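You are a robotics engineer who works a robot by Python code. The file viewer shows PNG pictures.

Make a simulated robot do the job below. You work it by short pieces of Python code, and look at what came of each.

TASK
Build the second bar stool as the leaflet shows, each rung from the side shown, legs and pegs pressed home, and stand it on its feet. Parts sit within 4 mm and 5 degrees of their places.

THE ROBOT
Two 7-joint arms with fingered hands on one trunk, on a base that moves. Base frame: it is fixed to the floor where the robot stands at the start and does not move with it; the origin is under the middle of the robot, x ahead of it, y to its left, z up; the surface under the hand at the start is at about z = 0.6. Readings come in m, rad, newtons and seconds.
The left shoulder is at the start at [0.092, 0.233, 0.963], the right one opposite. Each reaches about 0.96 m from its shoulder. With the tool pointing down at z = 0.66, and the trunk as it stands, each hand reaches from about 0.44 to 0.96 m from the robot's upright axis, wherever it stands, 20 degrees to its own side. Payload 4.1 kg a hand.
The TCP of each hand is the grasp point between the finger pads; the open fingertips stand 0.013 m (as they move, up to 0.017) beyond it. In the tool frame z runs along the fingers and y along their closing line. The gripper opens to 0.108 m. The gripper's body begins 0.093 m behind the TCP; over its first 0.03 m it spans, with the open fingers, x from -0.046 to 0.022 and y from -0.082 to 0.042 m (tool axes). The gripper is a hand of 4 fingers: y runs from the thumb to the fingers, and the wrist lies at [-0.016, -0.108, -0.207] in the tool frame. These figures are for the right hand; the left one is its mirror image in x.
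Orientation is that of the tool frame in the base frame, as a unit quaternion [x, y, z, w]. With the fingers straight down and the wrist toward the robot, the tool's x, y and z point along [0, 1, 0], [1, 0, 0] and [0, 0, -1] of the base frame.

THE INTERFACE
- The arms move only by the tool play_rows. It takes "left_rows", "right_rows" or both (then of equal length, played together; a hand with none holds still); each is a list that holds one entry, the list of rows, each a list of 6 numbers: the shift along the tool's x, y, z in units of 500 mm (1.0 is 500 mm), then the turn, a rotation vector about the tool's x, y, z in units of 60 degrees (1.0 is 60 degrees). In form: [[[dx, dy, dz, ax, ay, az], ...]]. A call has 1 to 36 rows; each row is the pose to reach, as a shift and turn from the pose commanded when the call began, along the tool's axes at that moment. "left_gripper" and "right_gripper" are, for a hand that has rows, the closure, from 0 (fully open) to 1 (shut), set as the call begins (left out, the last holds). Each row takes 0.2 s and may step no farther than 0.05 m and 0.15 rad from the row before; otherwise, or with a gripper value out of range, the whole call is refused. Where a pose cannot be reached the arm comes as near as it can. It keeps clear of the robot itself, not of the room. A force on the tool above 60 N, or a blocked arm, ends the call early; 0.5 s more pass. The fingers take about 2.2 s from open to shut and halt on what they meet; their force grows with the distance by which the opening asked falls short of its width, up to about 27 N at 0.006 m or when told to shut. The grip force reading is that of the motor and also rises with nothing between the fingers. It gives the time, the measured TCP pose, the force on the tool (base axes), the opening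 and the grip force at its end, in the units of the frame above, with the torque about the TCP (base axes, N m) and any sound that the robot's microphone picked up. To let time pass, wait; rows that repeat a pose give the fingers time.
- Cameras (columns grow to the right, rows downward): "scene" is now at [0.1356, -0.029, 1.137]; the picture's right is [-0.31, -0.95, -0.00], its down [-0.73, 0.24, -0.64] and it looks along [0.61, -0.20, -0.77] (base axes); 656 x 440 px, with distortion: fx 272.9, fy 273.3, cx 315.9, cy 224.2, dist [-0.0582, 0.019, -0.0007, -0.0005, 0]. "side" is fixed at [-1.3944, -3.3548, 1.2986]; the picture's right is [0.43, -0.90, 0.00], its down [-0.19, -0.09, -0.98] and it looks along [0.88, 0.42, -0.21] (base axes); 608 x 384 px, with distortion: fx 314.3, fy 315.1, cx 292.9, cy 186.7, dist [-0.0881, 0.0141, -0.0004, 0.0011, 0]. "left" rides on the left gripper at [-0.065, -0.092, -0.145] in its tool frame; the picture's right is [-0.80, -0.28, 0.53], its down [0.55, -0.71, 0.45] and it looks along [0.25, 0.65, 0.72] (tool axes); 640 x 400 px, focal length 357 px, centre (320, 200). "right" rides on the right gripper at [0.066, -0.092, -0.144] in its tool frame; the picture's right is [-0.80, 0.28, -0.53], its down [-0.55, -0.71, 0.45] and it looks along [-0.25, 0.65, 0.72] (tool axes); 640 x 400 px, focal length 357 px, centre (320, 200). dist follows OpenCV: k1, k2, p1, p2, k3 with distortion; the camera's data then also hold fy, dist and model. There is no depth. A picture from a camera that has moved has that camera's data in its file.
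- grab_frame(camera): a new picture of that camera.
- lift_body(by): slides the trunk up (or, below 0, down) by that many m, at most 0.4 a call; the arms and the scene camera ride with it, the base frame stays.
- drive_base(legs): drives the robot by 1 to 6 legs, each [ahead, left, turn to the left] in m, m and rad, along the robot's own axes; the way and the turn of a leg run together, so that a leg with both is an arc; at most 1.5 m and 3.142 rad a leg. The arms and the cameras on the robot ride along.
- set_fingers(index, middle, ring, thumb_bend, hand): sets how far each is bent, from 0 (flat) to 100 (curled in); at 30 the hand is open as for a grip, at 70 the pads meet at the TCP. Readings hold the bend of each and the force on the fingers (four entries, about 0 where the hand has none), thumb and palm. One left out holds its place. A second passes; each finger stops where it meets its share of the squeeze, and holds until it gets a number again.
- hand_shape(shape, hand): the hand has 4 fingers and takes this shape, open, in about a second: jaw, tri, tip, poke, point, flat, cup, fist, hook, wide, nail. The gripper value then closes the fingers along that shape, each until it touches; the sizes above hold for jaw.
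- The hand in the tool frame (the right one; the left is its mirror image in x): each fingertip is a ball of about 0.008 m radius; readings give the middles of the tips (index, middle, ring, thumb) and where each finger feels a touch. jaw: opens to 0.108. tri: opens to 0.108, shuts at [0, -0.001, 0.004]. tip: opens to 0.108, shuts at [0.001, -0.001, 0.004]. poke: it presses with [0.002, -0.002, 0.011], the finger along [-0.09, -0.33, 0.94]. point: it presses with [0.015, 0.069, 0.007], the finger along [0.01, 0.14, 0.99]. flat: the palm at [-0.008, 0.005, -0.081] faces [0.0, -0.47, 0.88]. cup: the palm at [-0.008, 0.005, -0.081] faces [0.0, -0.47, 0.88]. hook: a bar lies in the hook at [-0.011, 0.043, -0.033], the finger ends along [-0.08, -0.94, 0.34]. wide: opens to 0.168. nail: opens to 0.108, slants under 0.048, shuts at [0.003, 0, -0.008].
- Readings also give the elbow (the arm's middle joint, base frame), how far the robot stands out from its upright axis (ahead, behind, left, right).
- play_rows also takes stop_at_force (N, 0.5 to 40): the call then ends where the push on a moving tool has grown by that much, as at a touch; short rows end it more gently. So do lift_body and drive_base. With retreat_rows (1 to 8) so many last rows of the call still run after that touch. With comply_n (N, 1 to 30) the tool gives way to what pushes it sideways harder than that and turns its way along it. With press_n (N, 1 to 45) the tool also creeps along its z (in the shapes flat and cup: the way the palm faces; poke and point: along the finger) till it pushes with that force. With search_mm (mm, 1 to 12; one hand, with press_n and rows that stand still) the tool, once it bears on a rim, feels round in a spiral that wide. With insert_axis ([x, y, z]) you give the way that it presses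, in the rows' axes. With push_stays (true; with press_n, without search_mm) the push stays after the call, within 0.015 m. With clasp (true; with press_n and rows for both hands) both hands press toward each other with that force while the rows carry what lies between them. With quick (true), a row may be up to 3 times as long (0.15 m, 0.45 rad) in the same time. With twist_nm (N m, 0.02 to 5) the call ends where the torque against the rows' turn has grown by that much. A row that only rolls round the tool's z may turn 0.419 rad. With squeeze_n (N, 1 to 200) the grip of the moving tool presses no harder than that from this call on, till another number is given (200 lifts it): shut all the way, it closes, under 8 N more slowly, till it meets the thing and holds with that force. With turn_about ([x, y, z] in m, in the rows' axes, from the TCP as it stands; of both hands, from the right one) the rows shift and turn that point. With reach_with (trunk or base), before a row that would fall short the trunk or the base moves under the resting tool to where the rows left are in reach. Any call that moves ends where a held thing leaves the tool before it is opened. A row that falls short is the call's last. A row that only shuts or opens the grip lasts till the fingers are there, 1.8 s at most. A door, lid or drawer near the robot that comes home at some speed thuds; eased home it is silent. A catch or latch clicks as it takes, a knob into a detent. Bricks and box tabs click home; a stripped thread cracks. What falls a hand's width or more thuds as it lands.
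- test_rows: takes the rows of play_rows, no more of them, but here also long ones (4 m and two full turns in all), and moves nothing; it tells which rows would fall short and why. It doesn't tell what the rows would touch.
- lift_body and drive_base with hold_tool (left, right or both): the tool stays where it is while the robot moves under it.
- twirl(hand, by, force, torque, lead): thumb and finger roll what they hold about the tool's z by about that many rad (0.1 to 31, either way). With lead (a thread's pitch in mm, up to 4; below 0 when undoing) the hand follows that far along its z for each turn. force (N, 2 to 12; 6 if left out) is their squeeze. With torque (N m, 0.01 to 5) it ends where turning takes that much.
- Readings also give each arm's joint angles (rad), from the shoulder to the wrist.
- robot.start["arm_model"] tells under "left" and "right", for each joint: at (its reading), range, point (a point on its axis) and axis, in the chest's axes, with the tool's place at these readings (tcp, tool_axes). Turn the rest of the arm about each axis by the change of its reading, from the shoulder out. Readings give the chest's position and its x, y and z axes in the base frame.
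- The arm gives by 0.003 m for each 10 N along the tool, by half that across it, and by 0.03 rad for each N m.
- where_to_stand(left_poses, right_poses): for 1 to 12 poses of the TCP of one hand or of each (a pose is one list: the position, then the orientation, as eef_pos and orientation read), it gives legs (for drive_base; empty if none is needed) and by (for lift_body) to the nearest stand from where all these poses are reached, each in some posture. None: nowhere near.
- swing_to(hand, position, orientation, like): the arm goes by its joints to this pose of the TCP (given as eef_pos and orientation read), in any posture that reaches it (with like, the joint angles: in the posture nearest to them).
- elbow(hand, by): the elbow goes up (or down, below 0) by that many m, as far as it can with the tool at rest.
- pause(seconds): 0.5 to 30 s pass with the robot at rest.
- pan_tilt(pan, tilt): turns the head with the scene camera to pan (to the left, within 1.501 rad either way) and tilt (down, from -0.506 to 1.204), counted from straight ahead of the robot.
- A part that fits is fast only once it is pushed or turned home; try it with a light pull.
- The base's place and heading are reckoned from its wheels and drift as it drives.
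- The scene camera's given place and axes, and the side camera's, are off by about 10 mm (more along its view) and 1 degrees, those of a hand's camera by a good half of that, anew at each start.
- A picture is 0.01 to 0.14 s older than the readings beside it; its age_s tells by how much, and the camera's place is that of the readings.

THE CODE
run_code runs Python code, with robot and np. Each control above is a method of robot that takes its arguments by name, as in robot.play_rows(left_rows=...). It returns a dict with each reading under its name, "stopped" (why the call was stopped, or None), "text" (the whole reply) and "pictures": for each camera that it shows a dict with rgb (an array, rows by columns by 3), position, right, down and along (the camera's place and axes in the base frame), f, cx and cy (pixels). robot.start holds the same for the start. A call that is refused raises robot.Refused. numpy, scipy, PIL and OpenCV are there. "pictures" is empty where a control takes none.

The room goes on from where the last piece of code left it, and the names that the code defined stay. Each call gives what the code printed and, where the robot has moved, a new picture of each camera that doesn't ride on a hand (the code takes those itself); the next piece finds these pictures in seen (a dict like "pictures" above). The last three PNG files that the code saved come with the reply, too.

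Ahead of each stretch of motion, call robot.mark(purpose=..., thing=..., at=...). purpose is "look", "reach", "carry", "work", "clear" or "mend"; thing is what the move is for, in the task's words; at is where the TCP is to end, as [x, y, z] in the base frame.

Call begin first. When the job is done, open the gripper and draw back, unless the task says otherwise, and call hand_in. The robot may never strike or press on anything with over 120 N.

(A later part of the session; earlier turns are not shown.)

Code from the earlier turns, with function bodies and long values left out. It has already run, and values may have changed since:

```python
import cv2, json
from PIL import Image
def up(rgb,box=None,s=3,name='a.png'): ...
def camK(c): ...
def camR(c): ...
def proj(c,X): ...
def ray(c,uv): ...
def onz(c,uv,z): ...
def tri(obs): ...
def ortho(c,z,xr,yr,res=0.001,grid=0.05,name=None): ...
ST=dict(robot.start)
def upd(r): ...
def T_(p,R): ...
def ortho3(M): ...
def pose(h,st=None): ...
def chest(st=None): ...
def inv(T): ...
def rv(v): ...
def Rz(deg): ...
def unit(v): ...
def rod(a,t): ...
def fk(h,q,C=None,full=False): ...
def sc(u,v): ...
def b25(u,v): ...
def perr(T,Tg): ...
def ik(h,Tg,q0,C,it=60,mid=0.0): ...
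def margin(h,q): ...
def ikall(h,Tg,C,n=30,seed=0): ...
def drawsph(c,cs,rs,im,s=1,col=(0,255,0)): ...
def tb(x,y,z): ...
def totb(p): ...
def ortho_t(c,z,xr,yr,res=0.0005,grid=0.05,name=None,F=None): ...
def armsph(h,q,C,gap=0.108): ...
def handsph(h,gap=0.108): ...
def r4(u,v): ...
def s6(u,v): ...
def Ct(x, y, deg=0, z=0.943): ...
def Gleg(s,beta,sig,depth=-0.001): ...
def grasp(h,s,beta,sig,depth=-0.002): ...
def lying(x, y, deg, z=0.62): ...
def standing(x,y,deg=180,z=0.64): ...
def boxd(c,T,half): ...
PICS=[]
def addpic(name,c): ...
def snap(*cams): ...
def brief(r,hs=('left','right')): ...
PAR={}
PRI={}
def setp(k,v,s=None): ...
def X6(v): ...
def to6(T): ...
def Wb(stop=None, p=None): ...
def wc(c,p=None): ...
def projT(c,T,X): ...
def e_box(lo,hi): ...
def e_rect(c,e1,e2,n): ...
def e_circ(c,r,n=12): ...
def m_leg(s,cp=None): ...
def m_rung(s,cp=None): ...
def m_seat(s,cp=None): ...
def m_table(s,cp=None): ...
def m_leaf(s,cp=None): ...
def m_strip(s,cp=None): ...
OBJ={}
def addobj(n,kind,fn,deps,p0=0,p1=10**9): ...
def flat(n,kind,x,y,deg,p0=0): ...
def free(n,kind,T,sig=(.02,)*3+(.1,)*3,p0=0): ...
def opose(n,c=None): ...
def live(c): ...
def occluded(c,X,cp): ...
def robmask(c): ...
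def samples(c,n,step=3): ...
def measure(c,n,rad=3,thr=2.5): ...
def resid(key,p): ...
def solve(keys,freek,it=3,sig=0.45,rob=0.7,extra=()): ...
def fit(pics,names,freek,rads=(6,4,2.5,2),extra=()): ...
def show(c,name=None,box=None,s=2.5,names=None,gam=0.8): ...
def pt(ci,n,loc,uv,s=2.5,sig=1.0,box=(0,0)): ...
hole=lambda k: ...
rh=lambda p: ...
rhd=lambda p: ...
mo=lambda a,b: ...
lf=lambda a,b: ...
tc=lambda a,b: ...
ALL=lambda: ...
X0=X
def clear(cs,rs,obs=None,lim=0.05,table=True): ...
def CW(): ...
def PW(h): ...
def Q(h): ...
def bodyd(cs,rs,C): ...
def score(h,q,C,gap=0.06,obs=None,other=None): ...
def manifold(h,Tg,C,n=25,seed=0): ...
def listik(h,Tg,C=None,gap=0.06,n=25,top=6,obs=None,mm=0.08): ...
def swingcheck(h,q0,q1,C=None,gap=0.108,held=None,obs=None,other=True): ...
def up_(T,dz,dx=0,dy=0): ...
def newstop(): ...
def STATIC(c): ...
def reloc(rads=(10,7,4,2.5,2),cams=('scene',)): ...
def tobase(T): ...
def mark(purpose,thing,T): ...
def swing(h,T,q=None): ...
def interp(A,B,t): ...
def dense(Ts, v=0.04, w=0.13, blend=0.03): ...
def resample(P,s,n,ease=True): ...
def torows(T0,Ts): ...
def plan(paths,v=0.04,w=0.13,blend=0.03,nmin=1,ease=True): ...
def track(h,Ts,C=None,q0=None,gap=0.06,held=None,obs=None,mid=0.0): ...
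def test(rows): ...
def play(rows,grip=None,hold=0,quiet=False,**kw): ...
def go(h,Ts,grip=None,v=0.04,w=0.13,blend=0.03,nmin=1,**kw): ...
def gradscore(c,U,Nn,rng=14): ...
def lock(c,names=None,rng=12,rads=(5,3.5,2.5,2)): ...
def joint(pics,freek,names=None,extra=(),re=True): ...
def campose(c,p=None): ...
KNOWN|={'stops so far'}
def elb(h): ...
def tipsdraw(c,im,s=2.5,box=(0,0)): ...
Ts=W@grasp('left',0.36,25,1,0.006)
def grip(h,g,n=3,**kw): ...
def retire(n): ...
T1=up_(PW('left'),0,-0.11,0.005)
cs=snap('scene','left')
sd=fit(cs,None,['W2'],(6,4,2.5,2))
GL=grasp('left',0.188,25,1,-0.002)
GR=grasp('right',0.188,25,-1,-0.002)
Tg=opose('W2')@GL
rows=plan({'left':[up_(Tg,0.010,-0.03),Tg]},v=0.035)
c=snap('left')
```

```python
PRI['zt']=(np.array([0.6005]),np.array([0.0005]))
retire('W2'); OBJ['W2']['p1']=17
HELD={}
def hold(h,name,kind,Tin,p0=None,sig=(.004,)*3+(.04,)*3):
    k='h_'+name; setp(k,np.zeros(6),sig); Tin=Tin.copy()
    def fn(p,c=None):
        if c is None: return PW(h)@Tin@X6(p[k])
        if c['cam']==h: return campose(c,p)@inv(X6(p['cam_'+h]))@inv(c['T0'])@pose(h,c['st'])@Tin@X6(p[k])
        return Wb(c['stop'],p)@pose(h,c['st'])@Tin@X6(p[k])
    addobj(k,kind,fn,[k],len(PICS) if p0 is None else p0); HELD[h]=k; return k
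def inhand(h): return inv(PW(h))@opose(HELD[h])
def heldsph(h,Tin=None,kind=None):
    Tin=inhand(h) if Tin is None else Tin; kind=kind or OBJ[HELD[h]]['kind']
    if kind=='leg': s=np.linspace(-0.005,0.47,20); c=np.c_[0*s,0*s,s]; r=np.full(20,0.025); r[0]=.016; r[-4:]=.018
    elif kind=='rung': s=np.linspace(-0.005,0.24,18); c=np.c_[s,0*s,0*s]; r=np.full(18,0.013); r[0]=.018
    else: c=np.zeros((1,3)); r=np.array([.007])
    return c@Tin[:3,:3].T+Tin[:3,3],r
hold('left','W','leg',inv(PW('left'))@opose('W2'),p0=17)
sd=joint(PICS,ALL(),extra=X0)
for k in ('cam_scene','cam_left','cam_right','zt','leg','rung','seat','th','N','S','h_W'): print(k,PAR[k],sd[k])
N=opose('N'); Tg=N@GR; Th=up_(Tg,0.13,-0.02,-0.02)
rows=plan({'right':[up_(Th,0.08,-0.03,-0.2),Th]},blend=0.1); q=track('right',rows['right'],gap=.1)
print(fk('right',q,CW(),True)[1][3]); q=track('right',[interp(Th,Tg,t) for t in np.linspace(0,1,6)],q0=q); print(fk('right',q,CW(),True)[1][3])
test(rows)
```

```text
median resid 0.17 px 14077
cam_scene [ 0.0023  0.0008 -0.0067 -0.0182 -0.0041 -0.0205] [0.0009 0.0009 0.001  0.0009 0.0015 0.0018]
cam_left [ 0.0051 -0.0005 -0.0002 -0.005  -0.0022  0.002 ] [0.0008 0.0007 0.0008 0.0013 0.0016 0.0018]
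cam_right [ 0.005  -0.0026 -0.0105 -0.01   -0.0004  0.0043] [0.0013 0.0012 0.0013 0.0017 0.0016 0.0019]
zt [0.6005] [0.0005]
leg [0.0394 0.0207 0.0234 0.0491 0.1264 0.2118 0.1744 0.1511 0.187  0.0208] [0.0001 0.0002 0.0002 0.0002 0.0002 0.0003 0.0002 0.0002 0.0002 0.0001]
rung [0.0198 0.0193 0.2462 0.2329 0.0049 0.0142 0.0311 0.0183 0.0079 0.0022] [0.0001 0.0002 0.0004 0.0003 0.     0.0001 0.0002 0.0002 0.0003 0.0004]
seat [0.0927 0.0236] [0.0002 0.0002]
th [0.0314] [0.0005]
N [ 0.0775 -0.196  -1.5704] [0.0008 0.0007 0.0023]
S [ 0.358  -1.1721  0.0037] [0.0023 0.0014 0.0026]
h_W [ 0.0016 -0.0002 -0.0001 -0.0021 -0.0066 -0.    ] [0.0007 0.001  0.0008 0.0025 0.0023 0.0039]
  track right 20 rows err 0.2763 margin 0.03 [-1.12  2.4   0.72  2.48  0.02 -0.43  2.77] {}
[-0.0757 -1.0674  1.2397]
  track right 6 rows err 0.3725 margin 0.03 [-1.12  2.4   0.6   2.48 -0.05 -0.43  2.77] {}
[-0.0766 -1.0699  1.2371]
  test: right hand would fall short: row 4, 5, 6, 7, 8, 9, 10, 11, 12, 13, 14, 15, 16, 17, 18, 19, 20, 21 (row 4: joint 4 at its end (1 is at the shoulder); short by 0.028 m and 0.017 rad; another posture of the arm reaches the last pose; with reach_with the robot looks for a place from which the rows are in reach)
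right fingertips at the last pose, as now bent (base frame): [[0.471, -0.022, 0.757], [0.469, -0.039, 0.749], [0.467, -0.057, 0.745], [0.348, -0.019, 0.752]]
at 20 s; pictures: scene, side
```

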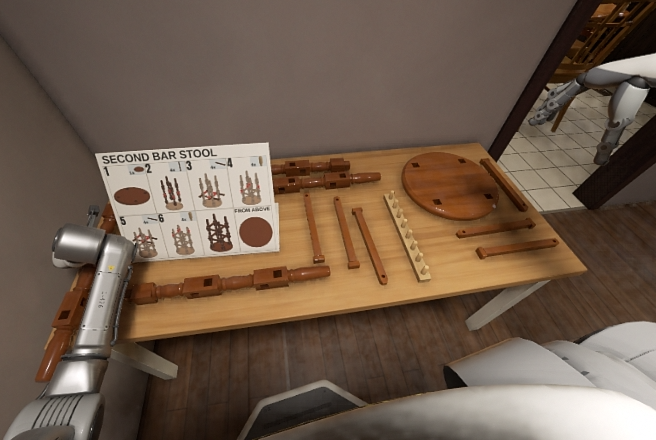

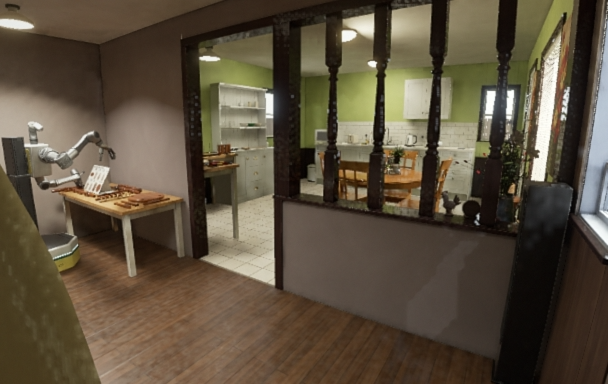

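```python
def jpath(h,qs,Tend=None,C=None,n=12,T0=None):
    C=CW() if C is None else C; Ts=[]
    for a,b in zip(qs[:-1],qs[1:]):
        for t in np.linspace(0,1,n+1)[1:]: Ts.append(fk(h,np.array(a)+(np.array(b)-np.array(a))*t,C))
    T0=PW(h) if T0 is None else T0
    e0=inv(fk(h,qs[0],C))@T0; e1=np.eye(4) if Tend is None else inv(Ts[-1])@Tend
    return [T@interp(e0,e1,(i+1)/len(Ts)) for i,T in enumerate(Ts)]
N=opose('N'); Tg=N@GR; Th=up_(Tg,0.13,-0.02,-0.02)
qs=listik('right',Th,n=40,top=8)
for q in qs[:8]:
    Ts=jpath('right',[Q('right'),q],Th); rows=plan({'right':Ts},blend=0); q1=track('right',rows['right'],gap=.1); print('   ',swingcheck('right',Q('right'),q))
```

```text
[ 1.7   0.35 -1.72  1.99 -2.44  1.25 -0.56] m0.42 {} elb [ 0.1  -0.73  1.13]
   [ 1.5   0.4  -1.54  2.   -2.5   1.38 -0.77] m0.36 {} elb [ 0.11 -0.77  1.06]
   [ 1.42  0.42 -1.8   2.2   0.39 -1.45  2.63] m0.31 {} elb [ 0.1  -0.79  1.02]
   [ 0.74  0.24 -1.24  2.13  0.08 -1.73  1.86] m0.28 {} elb [-0.01 -0.8   0.79]
   [ 1.29  0.41 -1.34  2.02 -2.59  1.5  -0.98] m0.27 {} elb [ 0.1  -0.79  0.99]
   [ 1.16  0.39 -1.23  2.03 -2.65  1.57 -1.12] m0.21 {} elb [ 0.08 -0.81  0.94]
   [ 1.63  0.39 -1.98  2.21  0.42 -1.32  2.85] m0.15 {} elb [ 0.11 -0.75  1.1 ]
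   [ 0.46  0.01 -1.01  2.08 -0.16 -1.74  1.43] m0.27 {} elb [-0.12 -0.75  0.73]
  track right 49 rows err 0.0002 margin 0.25 [ 2.01  0.2  -1.99  1.97 -2.38  1.02 -0.22] {}
    ({}, np.float64(0.37), np.float64(0.0))
  track right 49 rows err 0.0001 margin 0.25 [ 1.85  0.29 -1.86  1.98 -2.4   1.14 -0.4 ] {}
    ({}, np.float64(0.35), np.float64(0.0))
  track right 24 rows err 0.0001 margin 0.25 [ 0.9   0.32 -1.37  2.16  0.18 -1.69  2.06] {'leaf': (0.026, 0, 16)}
    ({'leaf': (0.025, 1, np.float64(0.67)), 'leafb': (0.05, 0, np.float64(0.71))}, np.float64(0.16), np.float64(0.0))
  track right 25 rows err 0.0000 margin 0.25 [ 0.73  0.23 -1.22  2.13  0.07 -1.73  1.84] {'leaf': (0.006, 0, 18), 'leafb': (0.041, 0, 19)}
    ({'leaf': (0.004, 0, np.float64(0.79)), 'leafb': (0.038, 0, np.float64(0.88))}, np.float64(0.22), np.float64(-0.06))
  track right 48 rows err 0.0001 margin 0.25 [ 1.69  0.35 -1.72  1.99 -2.44  1.26 -0.57] {}
    ({}, np.float64(0.33), np.float64(0.0))
  track right 48 rows err 0.0001 margin 0.25 [ 1.61  0.38 -1.64  1.99 -2.46  1.31 -0.66] {}
    ({}, np.float64(0.31), np.float64(-0.0))
  track right 25 rows err 0.0001 margin 0.25 [ 0.94  0.34 -1.4   2.17  0.2  -1.67  2.11] {'leaf': (0.033, 0, 15)}
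    ({'leaf': (0.03, 0, np.float64(0.58))}, np.float64(0.15), np.float64(0.0))
  track right 27 rows err 0.0002 margin 0.25 [ 0.61  0.14 -1.13  2.11 -0.03 -1.75  1.67] {'table': (0.02, 5, 15), 'leaf': (0.005, 0, 20), 'leafb': (0.04, 0, 21)}
    ({'table': (0.021, 5, np.float64(0.67)), 'leaf': (-0.001, 0, np.float64(0.83)), 'leafb': (0.035, 0, np.float64(0.88)), 'body': (0.015, 20, np.float64(1.0))}, np.float64(0.28), np.float64(-0.12))
at 20 s; pictures: none, as the robot has not moved
```

```python
Ts=jpath('right',[Q('right'),np.array([1.42,0.42,-1.8,2.2,0.39,-1.45,2.63])],Th)
Ts=[up_(T,0.02*np.sin(np.pi*(i+1)/len(Ts)),-0.04*np.sin(np.pi*(i+1)/len(Ts))) for i,T in enumerate(Ts)]
rows=plan({'right':Ts},blend=0); q1=track('right',rows['right'],gap=.1); t=test(rows)
oc=armsph('left',Q('left'),CW()); cs_,rs_=armsph('right',q1,CW()); print('arm gap',(np.linalg.norm(cs_[:,None]-oc[0][None],axis=2)-rs_[:,None]-oc[1][None]).min())
if 'every row' in t['text']:
    mark('reach','near leg',Tg); r=play(rows,{'right':0.42}); elb('right')
    c=snap('right'); lock(c); show(c,'a.png',names=[])
```

```text
track right 23 rows err 0.0002 margin 0.12 [ 0.93  0.34 -1.39  2.16  0.2  -1.68  2.1 ] {}
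  test: every row is in reach
right fingertips at the last pose, as now bent (base frame): [[0.471, -0.022, 0.757], [0.469, -0.039, 0.749], [0.467, -0.057, 0.745], [0.348, -0.019, 0.752]]
arm gap 0.1240935056603036
t 25.7 stopped: None base [-0.0689, -0.1512, 0.001] chest z 1.0631
  right [0.408, -0.0214, 0.7582] F [-0.5, -0.5, 0.2] M [-0.02, 0.01, -0.02] gap 0.0618 grip 0.1 ff [0.0, 0.0, 0.1, 0.0, 0.0, 0.1] q [0.927, 0.319, -1.382, 2.171, 0.19, -1.703, 2.089]
  err right [ 0.0018 -0.0025 -0.0033 -0.0027  0.004   0.0003]
  TEXT ['left_touch: [[-0.0091, 0.0191, 0.0039], [0.0092, 0.0187, 0.0052], [0.028, 0.0189, -0.0004], [0.0022, -0.021, 0.0034]]', "right joints allow a turn about the tool's z of: [0.873, -5.585]"]
  elbow right [ 0.034 -0.814  0.85 ] {}
pics [(18, 'right')]
median resid 0.22 px 361
  lock 18 [-3 -1] 7.1 5.3 [ 0.0027  0.0001 -0.0004 -0.0011 -0.0004 -0.0001]
at 26 s; pictures: scene, side, a.png
```

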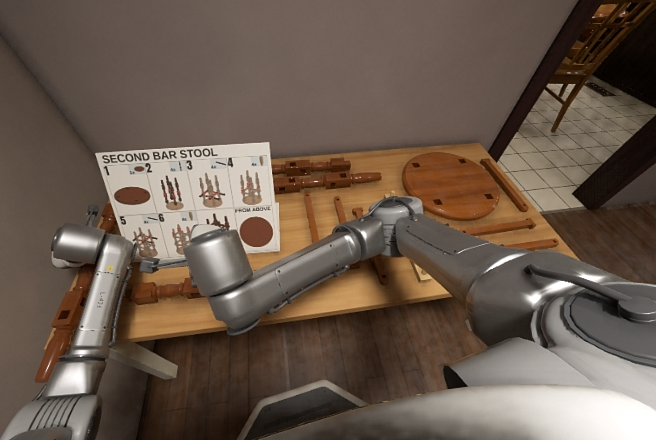

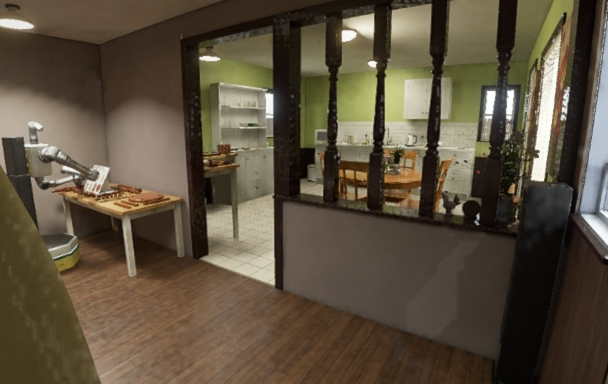

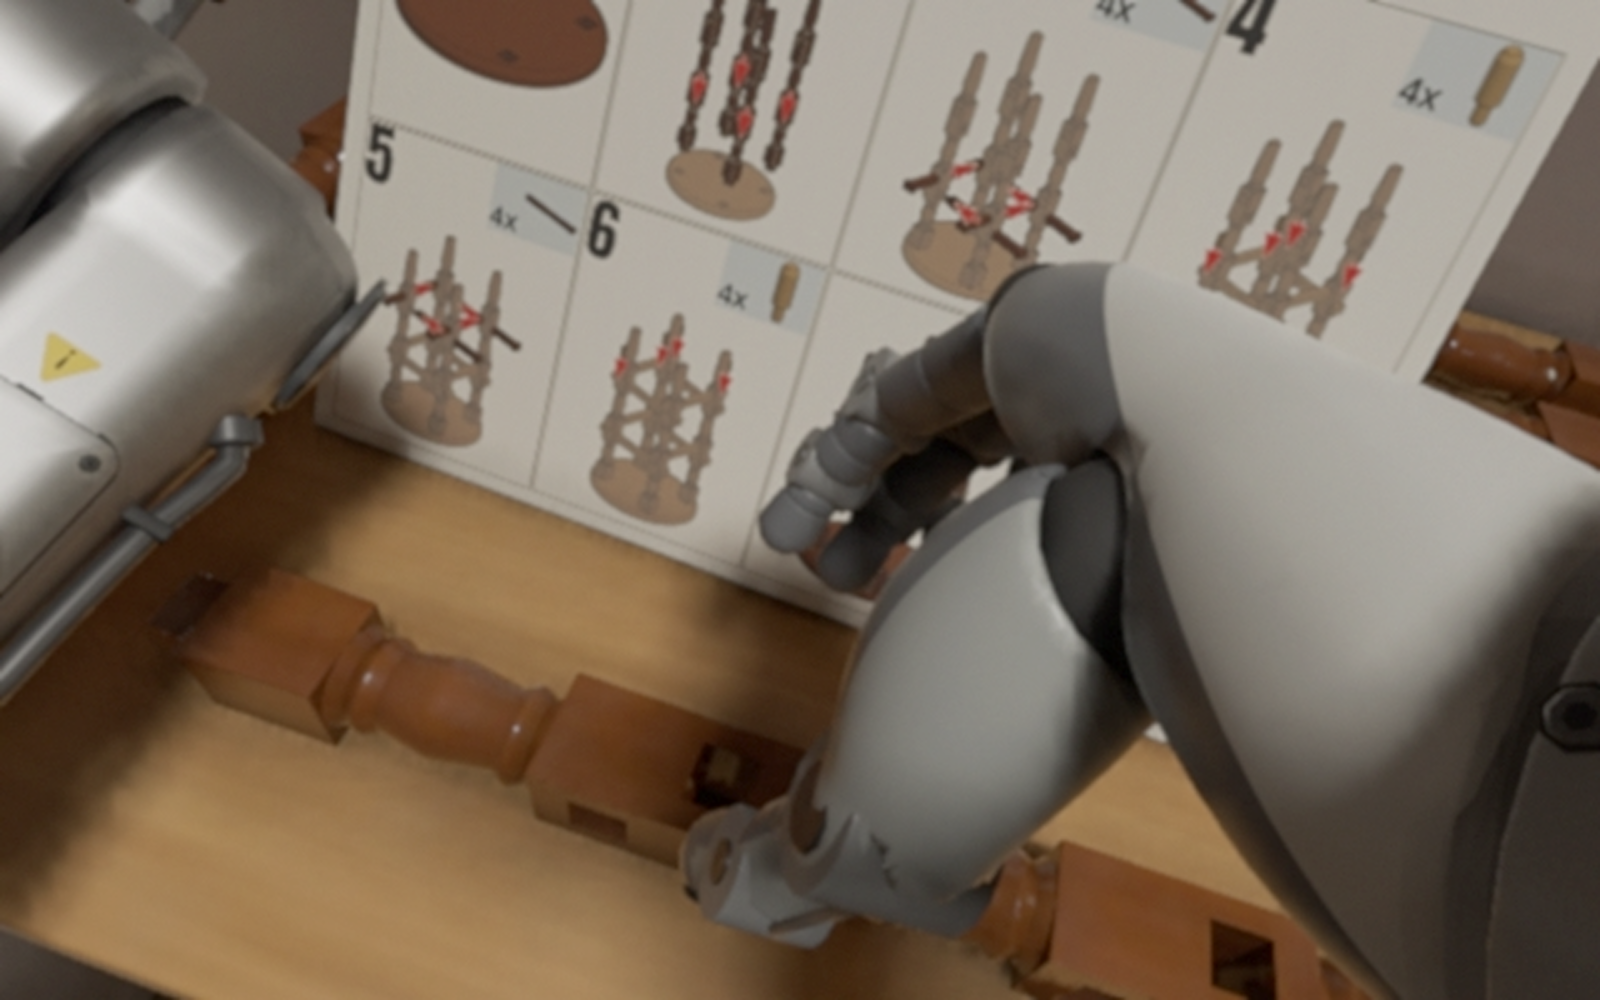

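```python
def rect(c,xr,yr,res=0.00015):
    T=opose('LF'); xs=np.arange(xr[0],xr[1],res); ys=np.arange(yr[1],yr[0],-res); Xg,Yg=np.meshgrid(xs,ys)
    Pw=np.stack([Xg,Yg,0*Xg],-1).reshape(-1,3)@T[:3,:3].T+T[:3,3]
    uv=projT(c,campose(c),Pw).reshape(Xg.shape+(2,)).astype(np.float32)
    im=cv2.remap(c['rgb'],uv[...,0],uv[...,1],cv2.INTER_LANCZOS4); return np.clip(im.astype(float)*1.25,0,255).astype(np.uint8)
p3=((0.0,0.1),(-0.02,0.095)); p5=((-0.2,-0.1),(-0.145,-0.03)); p4=((0.1,0.2),(-0.02,0.095)); p6=((-0.1,0.0),(-0.145,-0.03)); p7=((0,0.1),(-0.145,-0.02))
Image.fromarray(np.hstack([rect(PICS[1],*p3),rect(PICS[18],*p3)])).save('a.png')
Image.fromarray(np.hstack([rect(PICS[18],*p5),rect(PICS[12],*p5)])).save('b.png')
Image.fromarray(np.hstack([rect(PICS[7],*p4),rect(PICS[18],*p6)])).save('c.png')
```

```text
at 26 s; pictures: a.png, b.png, c.png
```

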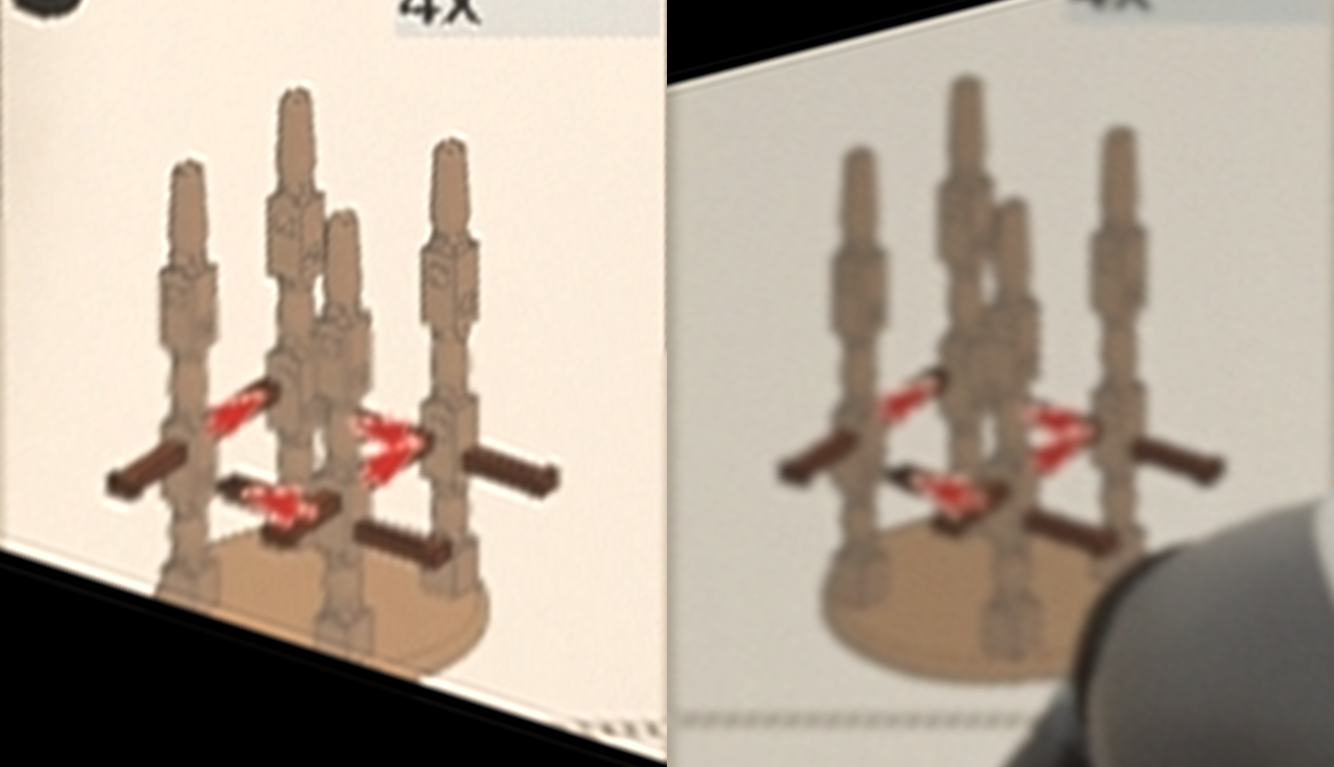

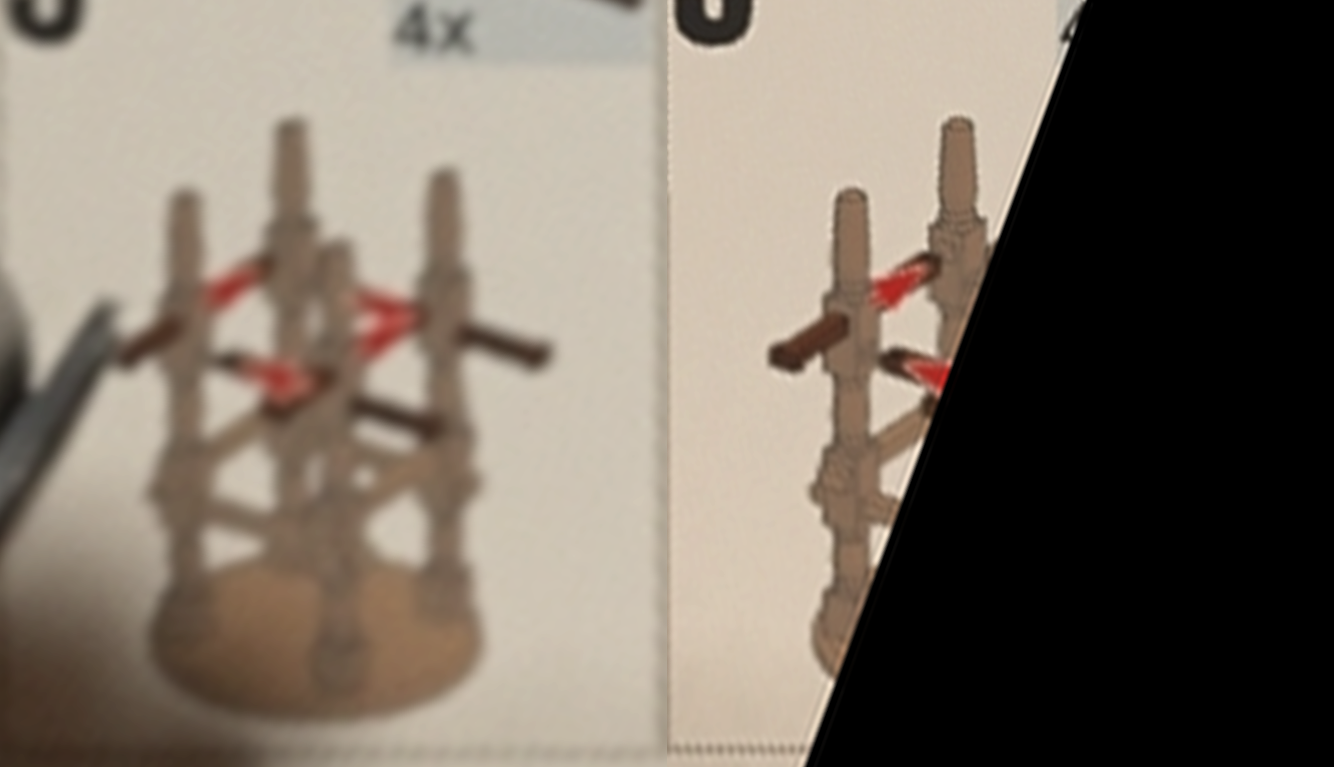

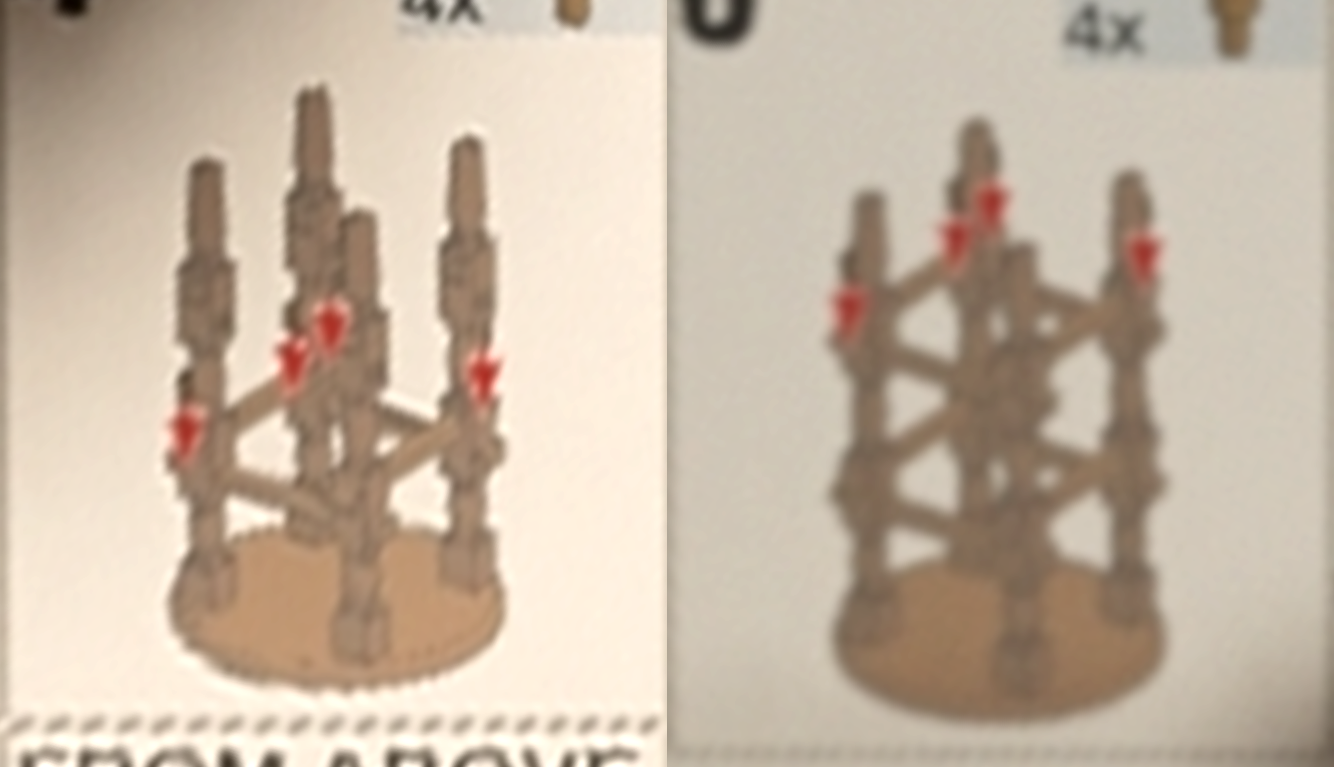

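```python
sd=joint(PICS,ALL(),extra=X0)
for k in ('cam_scene','cam_left','cam_right','zt','N','S'): print(k,PAR[k],sd[k])
print(PAR['pic18'])
def PWc(c):   # tool pose as the hand camera's own fit gives it
    h=c['cam']; return campose(c)@inv(X6(PAR['cam_'+h]))@inv(c['T0'])@pose(h,c['st'])
N=opose('N'); Tg=N@GR
rows=plan({'right':[up_(Tg,0.04),Tg]},v=0.03); track('right',rows['right'])
r=play(rows); elb('right')
c=snap('right'); lock(c); Image.fromarray(tipsdraw(c,show(c))).save('a.png'); print(inv(PWc(c))@N)
```

```text
median resid 0.17 px 14484
cam_scene [ 0.0022  0.0001 -0.0069 -0.0184 -0.0042 -0.0209] [0.0008 0.0007 0.0008 0.0009 0.0011 0.0012]
cam_left [ 0.0052 -0.0008 -0.0002 -0.0046 -0.0029  0.0017] [0.0007 0.0006 0.0007 0.0012 0.0013 0.0012]
cam_right [ 0.0067 -0.0032 -0.0105 -0.0106 -0.0012  0.0039] [0.0009 0.0008 0.0008 0.0012 0.0012 0.0013]
zt [0.6005] [0.0005]
N [ 0.078  -0.1961 -1.5703] [0.0008 0.0007 0.0014]
S [ 0.359  -1.173   0.0043] [0.0014 0.0011 0.0018]
[ 0.0008  0.0001 -0.0003 -0.0007  0.0005 -0.0001]
  track right 7 rows err 0.0001 margin 0.34 [ 0.81  0.29 -1.52  1.83  0.03 -1.37  2.13] {'table': (0.027, 5, 6), 'leaf': (0.043, 5, 6), 'leafb': (0.047, 5, 6)}
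t 28.3 stopped: None base [-0.0689, -0.1512, 0.001] chest z 1.0626
  right [0.4344, -0.0086, 0.6239] F [-0.1, 0.3, 0.0] M [0.02, 0.0, 0.0] gap 0.0618 grip 0.1 ff [0.0, 0.1, 0.0, 0.0, 0.0, 0.0] q [0.81, 0.293, -1.522, 1.831, 0.023, -1.37, 2.129]
  err right [-0.002   0.0015  0.0011  0.002   0.0005 -0.0016]
  TEXT ['left_touch: [[-0.0089, 0.0187, 0.0044], [0.0096, 0.0192, 0.0049], [0.0265, 0.0192, 0.0003], [0.0018, -0.0213, 0.003]]', "right joints allow a turn about the tool's z of: [1.396, -6.283]"]
  elbow right [ 0.003 -0.82   0.807] {'table': (0.026, 5), 'leaf': (0.043, 5), 'leafb': (0.047, 5)}
pics [(19, 'right')]
median resid 0.25 px 375
  lock 19 [-2  1] 7.3 6.7 [ 0.0006 -0.0006  0.0003 -0.0012  0.0004 -0.0007]
[[ 0.4198  0.0014 -0.9076  0.1642]
 [-0.0005 -1.     -0.0017 -0.0022]
 [-0.9076  0.0011 -0.4198  0.0801]
 [ 0.      0.      0.      1.    ]]
at 28 s; pictures: scene, side, a.png
```

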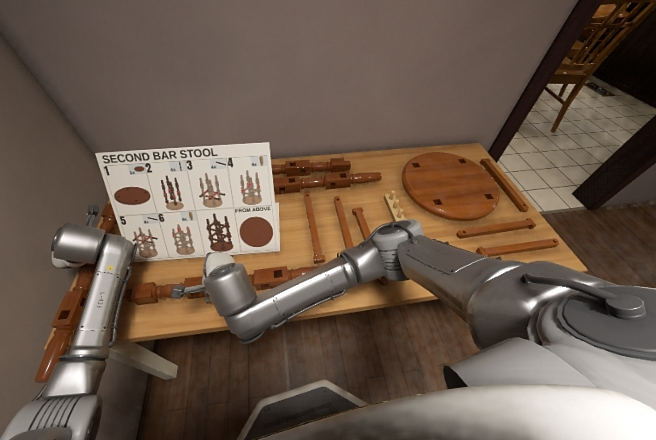

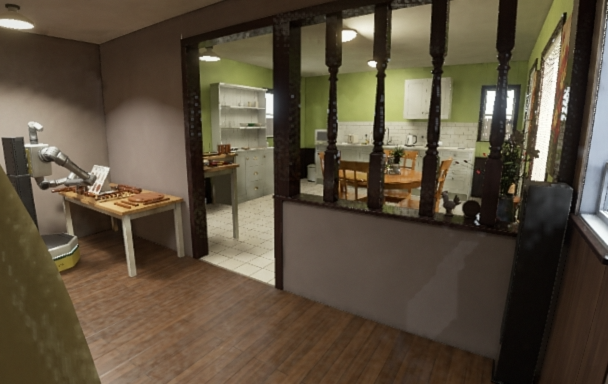

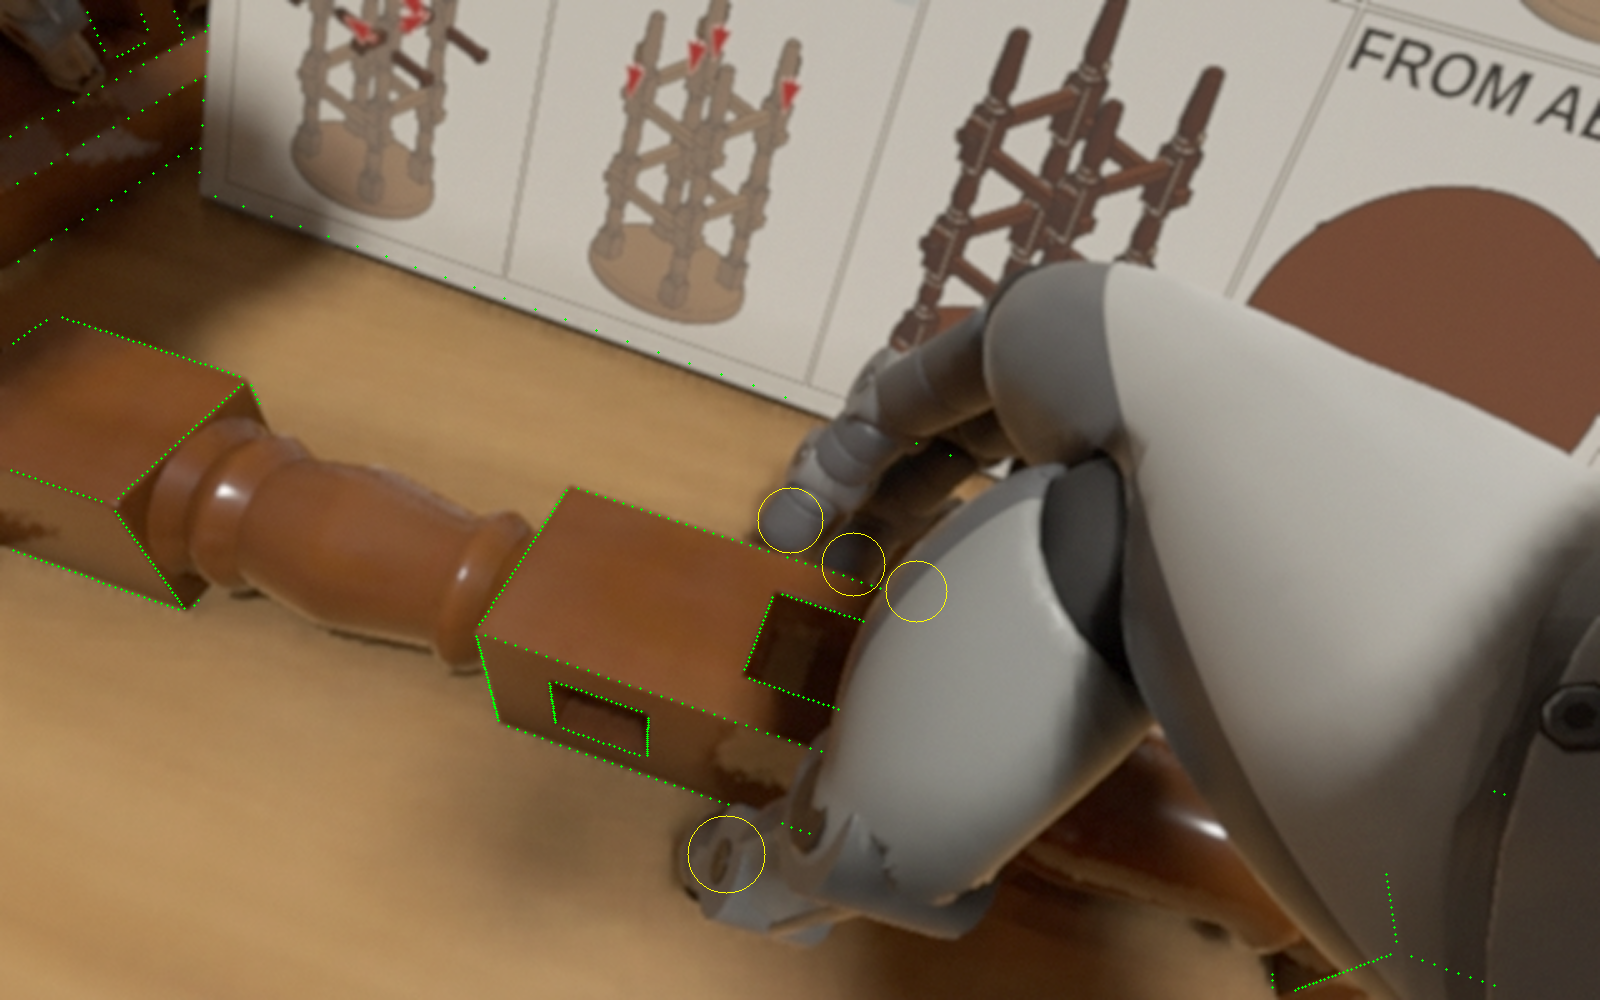

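```python
r=grip('right',1.0,1,squeeze_n=200)
retire('N'); hold('right','N','leg',inv(PWc(c))@N)
c=snap('right'); fit([c],None,['h_N'],(6,4,2.5,2)); print(PAR['h_N'],inhand('right'))
def pd(a,b): return np.linalg.norm(a[0][:,None]-b[0][None],axis=2)-a[1][:,None]-b[1][None]
def sim(rows,C=None,q0=None,held=None,gap=None,obs=None,lim=0.04,quiet=False):
    C=CW() if C is None else C; q={h:(np.array(q0[h]) if q0 and h in q0 else Q(h)) for h in('left','right')}
    held={h:heldsph(h) for h in HELD} if held is None else held; gap=gap or {}
    worst={}; mm={h:9 for h in rows}; err={h:0 for h in rows}; n=len(next(iter(rows.values())))
    def rec(k,v,i):
        if v[0]<lim and (k not in worst or v[0]<worst[k][0]): worst[k]=(round(float(v[0]),3),int(v[1]),i)
    for i in range(n):
        S={}
        for h in('left','right'):
            if h in rows:
                q[h],a,b=ik(h,rows[h][i],q[h],C,25); err[h]=max(err[h],a,b*.3); mm[h]=min(mm[h],margin(h,q[h])); T=rows[h][i]
            else: T=fk(h,q[h],C)
            cs,rs=armsph(h,q[h],C,gap.get(h,ST[h+'_finger_gap'])); na=len(cs)
            if h in held and held[h] is not None:
                hc=(held[h][0]@T[:3,:3].T+T[:3,3],held[h][1])
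                if h in rows:
                    d=pd(hc,(cs[16:],rs[16:])).min(0); rec(h[0]+':held-arm',(d.min(),d.argmin()+16),i)
                    for k,v in clear(*hc,obs,lim).items(): rec(h[0]+':held-'+k,v,i)
                S[h]=(np.r_[cs,hc[0]],np.r_[rs,hc[1]])
            else: S[h]=(cs,rs)
            if h in rows:
                for k,v in clear(cs,rs,obs,lim).items(): rec(h[0]+':'+k,v,i)
                bd=bodyd(*S[h],C); rec(h[0]+':body',(bd.min(),bd.argmin()),i)
        d=pd(S['left'],S['right']).min(1); rec('l-r',(d.min(),d.argmin()),i)
    if not quiet:
        for h in rows: print('  sim',h,n,'rows err %.4f margin %.2f'%(err[h],mm[h]),q[h].round(2),'elb',fk(h,q[h],C,True)[1][3].round(2))
        print('   ',worst)
    return q,worst,err,mm
C=CW(); hd=np.degrees(np.arctan2(C[1,0],C[0,0]))
def legat(h,x,y,z,deg=180): return standing(x,y,deg,z)@inv(inhand(h))
pl=(C@[0.5,0.2,0,1]); pr=(C@[0.5,-0.2,0,1])
TL_=legat('left',pl[0],pl[1],0.74,180+hd); TR_=legat('right',pr[0],pr[1],0.74,180+hd)
ql=ik('left',TL_,[0.3,0.8,-0.7,2.0,0.4,-0.7,-0.3],C)[0]; qr=ik('right',TR_,[0.3,0.8,-0.7,2.0,0.4,-0.7,-0.3],C)[0]; print(ql,qr)
L1=up_(PW('left'),0.05,-0.005); L2=up_(PW('left'),0.17,-0.07,-0.01); R1=up_(PW('right'),0.05); R2=up_(PW('right'),0.17,0,-0.1)
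ql2=ik('left',L2,Q('left'),C)[0]; qr2=ik('right',R2,Q('right'),C)[0]
rows=plan({'left':[L1,L2]+jpath('left',[ql2,ql],TL_,T0=L2),'right':[R1,R2]+jpath('right',[qr2,qr],TR_,T0=R2)}); sim(rows);
```

```text
t 30.2 stopped: None base [-0.0689, -0.1512, 0.001] chest z 1.0626
  right [0.4343, -0.0087, 0.6237] F [-0.5, 0.1, 0.3] M [-0.03, -0.02, 0.06] gap 0.0314 grip 27.0 ff [12.9, 7.5, 4.5, 0.1, 25.0, 0.0] q [0.81, 0.295, -1.522, 1.831, 0.023, -1.37, 2.129]
  tips [[0.0081, 0.0222, 0.0042], [-0.0083, 0.0218, 0.0038], [-0.0261, 0.0218, 0.0012], [-0.0018, -0.0278, 0.0033]] ['left_mean force: [0.65, -1.1, 1.45]', 'left_touch: [[-0.0078, 0.0181, 0.0042], [0.01, 0.0192, 0.0046], [0.0267, 0.019, -0.0002], [0.0024, -0.0216, 0.0024]]', 'right_mean force: [-0.1, 0.07, -0.14]', 'right_touch: [[0.0076, 0.0175, 0.0038], [-0.009, 0.0176, 0.0033], [-0.027, 0.0173, 0.0013], [-0.0025, -0.0226, 0.0031]]']
pics [(20, 'right')]
median resid 0.20 px 368
[ 0.001  -0.0001 -0.0001 -0.0021 -0.0029  0.0045] [[ 0.4172  0.0013 -0.9088  0.1647]
 [-0.005  -1.     -0.0038 -0.0021]
 [-0.9088  0.0061 -0.4172  0.0793]
 [ 0.      0.      0.      1.    ]]
[ 1.8063  1.5713 -2.4136  2.477  -0.902  -0.5804  1.0905] [ 1.8947  1.5414 -2.5152  2.4797 -0.9079 -0.6168  1.1138]
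  sim left 31 rows err 0.0001 margin 0.03 [ 1.75  1.59 -2.35  2.48 -0.88 -0.57  1.05] elb [-0.26  0.01  1.19]
  sim right 31 rows err 0.0001 margin 0.03 [ 1.86  1.55 -2.47  2.48 -0.89 -0.61  1.09] elb [-0.09 -1.12  1.21]
    {'l:held-table': (0.012, 15, 0), 'l:lwall': (-0.046, 22, 28), 'r:held-table': (0.01, 15, 0), 'l:held-leaf': (0.006, 2, 7)}
at 30 s; pictures: scene, side
```

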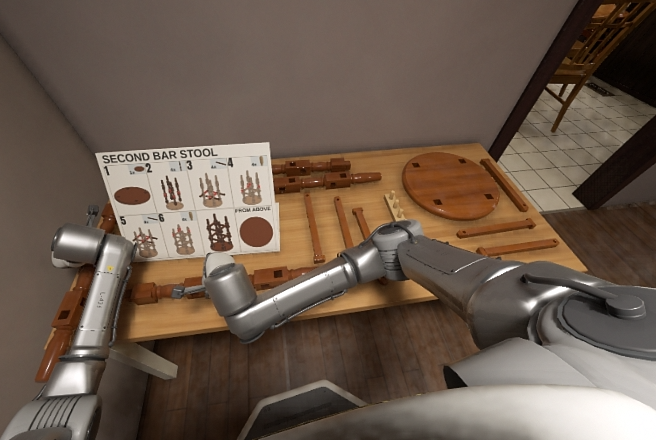

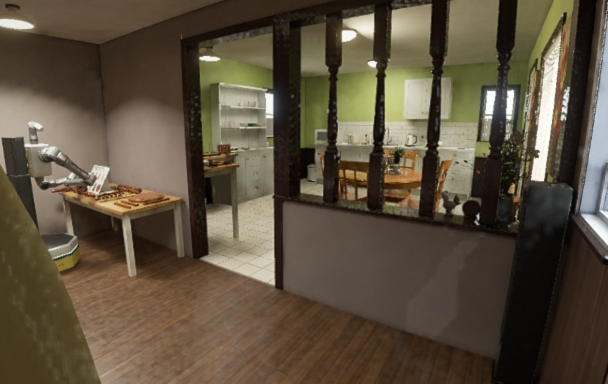

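```python
def rotw(T,axis,deg,about=None):
    T=T.copy(); R=rod(unit(axis),np.radians(deg)); p=T[:3,3] if about is None else np.array(about)
    T[:3,3]=p+R@(T[:3,3]-p); T[:3,:3]=R@T[:3,:3]; return T
def se2(Ca,x,y,deg):
    h0=np.arctan2(Ca[1,0],Ca[0,0]); th=np.radians(deg)-h0; d=rod([0,0,1],-h0)[:2,:2]@(np.array([x,y])-Ca[:2,3])
    if abs(th)<1e-4: return np.r_[d,0.]
    V=np.array([[np.sin(th),-(1-np.cos(th))],[1-np.cos(th),np.sin(th)]])/th
    return np.r_[np.linalg.solve(V,d),th]
def se2exp(l,t):
    th=l[2]*t; V=np.eye(2) if abs(th)<1e-6 else np.array([[np.sin(th),-(1-np.cos(th))],[1-np.cos(th),np.sin(th)]])/th
    return T_(np.r_[V@l[:2]*t,0],rod([0,0,1],th))
def simdrive(legs,q=None,C=None,held=None,obs=None):
    C=CW() if C is None else C; q=q or {h:Q(h) for h in('left','right')}; held={h:heldsph(h) for h in HELD} if held is None else held; worst={}
    for l in legs:
        for t in np.linspace(0,1,15):
            Cc=C@se2exp(l,t)
            for h in q:
                cs,rs=armsph(h,q[h],Cc,ST[h+'_finger_gap']); T=fk(h,q[h],Cc)
                if h in held: cs=np.r_[cs,held[h][0]@T[:3,:3].T+T[:3,3]]; rs=np.r_[rs,held[h][1]]
                for k,v in clear(cs,rs,obs).items():
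                    if h[0]+':'+k not in worst or v[0]<worst[h[0]+':'+k][0]: worst[h[0]+':'+k]=v+(round(float(t),2),)
        C=Cc
    print('  drive',np.round(legs,3),worst); return C
L1=up_(PW('left'),0.05,-0.005); L2=rotw(up_(PW('left'),0.17,-0.05,0.0),[0,1,0],-15); L3=rotw(up_(PW('left'),0.27,-0.07,-0.0),[0,1,0],-40)
R1=up_(PW('right'),0.05); R3=rotw(up_(PW('right'),0.22,0.0,-0.25),[0,1,0],-25)
rows=plan({'left':[L1,L2,L3],'right':[R1,R3]},v=0.035); q,*_=sim(rows)
l=se2(CW(),-0.33,-1.173,0); C2=simdrive([l],q)
S=opose('S'); a=PAR['seat'][0]
def mort(u,v,dz=0): return opose('S')@T_([u*PAR['seat'][0],v*PAR['seat'][0],dz],Rz(180))
TL_=mort(1,1,0.06)@inv(inhand('left')); TR_=up_(mort(1,-1,0.08),0,-0.06,-0.13)@inv(inhand('right'))
qq={}
for h,T in(('left',TL_),('right',TR_)): qq[h]=ik(h,T,[0.8,0.7,-0.8,1.7,0.3,-0.6,-0.3],C2)[0]; print(qq[h])
P0={h:fk(h,q[h],C2) for h in q}
paths={h:[P0[h]]+jpath(h,[q[h],qq[h]],T,C2,T0=P0[h]) for h,T in(('left',TL_),('right',TR_))}
D={h:dense(p,blend=0) for h,p in paths.items()}; n=int(max(s[-1] for _,s in D.values()))+3
sim({h:resample(*D[h],n) for h in D},C2,q);
```

```text
sim left 12 rows err 0.0001 margin 0.34 [ 0.2   0.36  0.09  2.18 -0.29 -1.34  1.84] elb [-0.27 -0.2   0.72]
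  sim right 12 rows err 0.0381 margin 0.03 [-0.06 -0.37 -0.45  2.48 -0.38 -1.37  0.25] elb [-0.31 -0.67  0.71]
    {'l:held-table': (0.006, 15, 0), 'l:lwall': (0.034, 7, 0), 'l:table': (0.036, 5, 0), 'r:held-table': (0.012, 15, 0), 'r:body': (-0.074, 20, 9)}
  drive [[ 0.024 -0.587 -0.144]] {'l:lwall': (0.034, 7, 0.0), 'l:leaf': (0.026, 43, 0.79)}
[ 0.9094  0.8034 -0.994   1.7911  0.4357 -0.5193 -0.4842]
[ 0.7707  1.1707 -0.9288  2.0193  0.568  -0.3773 -0.5191]
  sim left 27 rows err 0.0001 margin 0.34 [ 1.13  0.92 -1.37  1.72  0.04 -0.34  0.13] elb [ 0.06 -0.71  1.  ]
  sim right 27 rows err 0.0001 margin 0.04 [ 0.61  1.02 -0.63  2.05  0.79 -0.58 -0.87] elb [-0.06 -1.7   0.92]
    {'r:body': (-0.069, 20, 0)}
at 30 s; pictures: none, as the robot has not moved
```

```python
L3=rotw(up_(PW('left'),0.31,-0.07,-0.0),[0,1,0],-40)
for dz,dx,dy,an,yaw in((0.14,0.0,-0.12,0,0),(0.2,0.0,-0.1,0,0),(0.16,0.03,-0.15,0,10),(0.3,0.12,-0.2,-25,0)):
    R3=rotw(rotw(up_(PW('right'),dz,dx,dy),[0,1,0],an),[0,0,1],yaw)
    rows=plan({'left':[L1,L2,L3],'right':[R1,R3]},v=0.035); q,*_=sim(rows); C2=simdrive([l],q)
```

```text
sim left 11 rows err 0.0002 margin 0.29 [ 0.28  0.39  0.11  2.22 -0.25 -1.46  1.8 ] elb [-0.24 -0.18  0.73]
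  sim right 11 rows err 0.0002 margin 0.15 [ 0.87  0.63 -1.35  2.37  0.21 -1.59  2.05] elb [ 0.03 -0.93  0.87]
    {'l:held-table': (0.009, 15, 0), 'l:lwall': (0.034, 7, 0), 'l:table': (0.039, 5, 0), 'r:held-table': (0.005, 15, 0), 'r:table': (0.036, 5, 0)}
  drive [[ 0.024 -0.587 -0.144]] {'l:lwall': (0.034, 7, 0.0)}
  sim left 11 rows err 0.0002 margin 0.29 [ 0.28  0.39  0.11  2.22 -0.25 -1.46  1.8 ] elb [-0.24 -0.18  0.73]
  sim right 11 rows err 0.0001 margin 0.10 [ 0.96  0.56 -1.23  2.41  0.36 -1.73  2.04] elb [ 0.05 -0.89  0.9 ]
    {'l:held-table': (0.009, 15, 0), 'l:lwall': (0.034, 7, 0), 'l:table': (0.039, 5, 0), 'r:held-table': (0.007, 15, 0), 'r:table': (0.037, 5, 0), 'r:held-arm': (0.026, 25, 10)}
  drive [[ 0.024 -0.587 -0.144]] {'l:lwall': (0.034, 7, 0.0)}
  sim left 11 rows err 0.0002 margin 0.29 [ 0.28  0.39  0.11  2.22 -0.25 -1.46  1.8 ] elb [-0.24 -0.18  0.73]
  sim right 11 rows err 0.0001 margin 0.14 [ 0.92  0.82 -1.3   2.37  0.37 -1.31  1.89] elb [ 0.03 -0.99  0.93]
    {'l:held-table': (0.009, 15, 0), 'l:lwall': (0.034, 7, 0), 'l:table': (0.039, 5, 0), 'r:held-table': (0.007, 15, 0), 'r:table': (0.038, 5, 0)}
  drive [[ 0.024 -0.587 -0.144]] {'l:lwall': (0.034, 7, 0.0)}
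  sim left 13 rows err 0.0001 margin 0.29 [ 0.28  0.39  0.11  2.22 -0.25 -1.46  1.8 ] elb [-0.24 -0.18  0.73]
  sim right 13 rows err 0.0002 margin 0.10 [ 1.02  0.96 -1.2   2.41  0.12 -1.42  1.91] elb [ 0.04 -1.01  0.99]
    {'l:held-table': (0.006, 15, 0), 'l:lwall': (0.034, 7, 0), 'l:table': (0.036, 5, 0), 'r:held-table': (0.012, 15, 0)}
  drive [[ 0.024 -0.587 -0.144]] {'l:lwall': (0.034, 7, 0.0)}
at 30 s; pictures: none, as the robot has not moved
```

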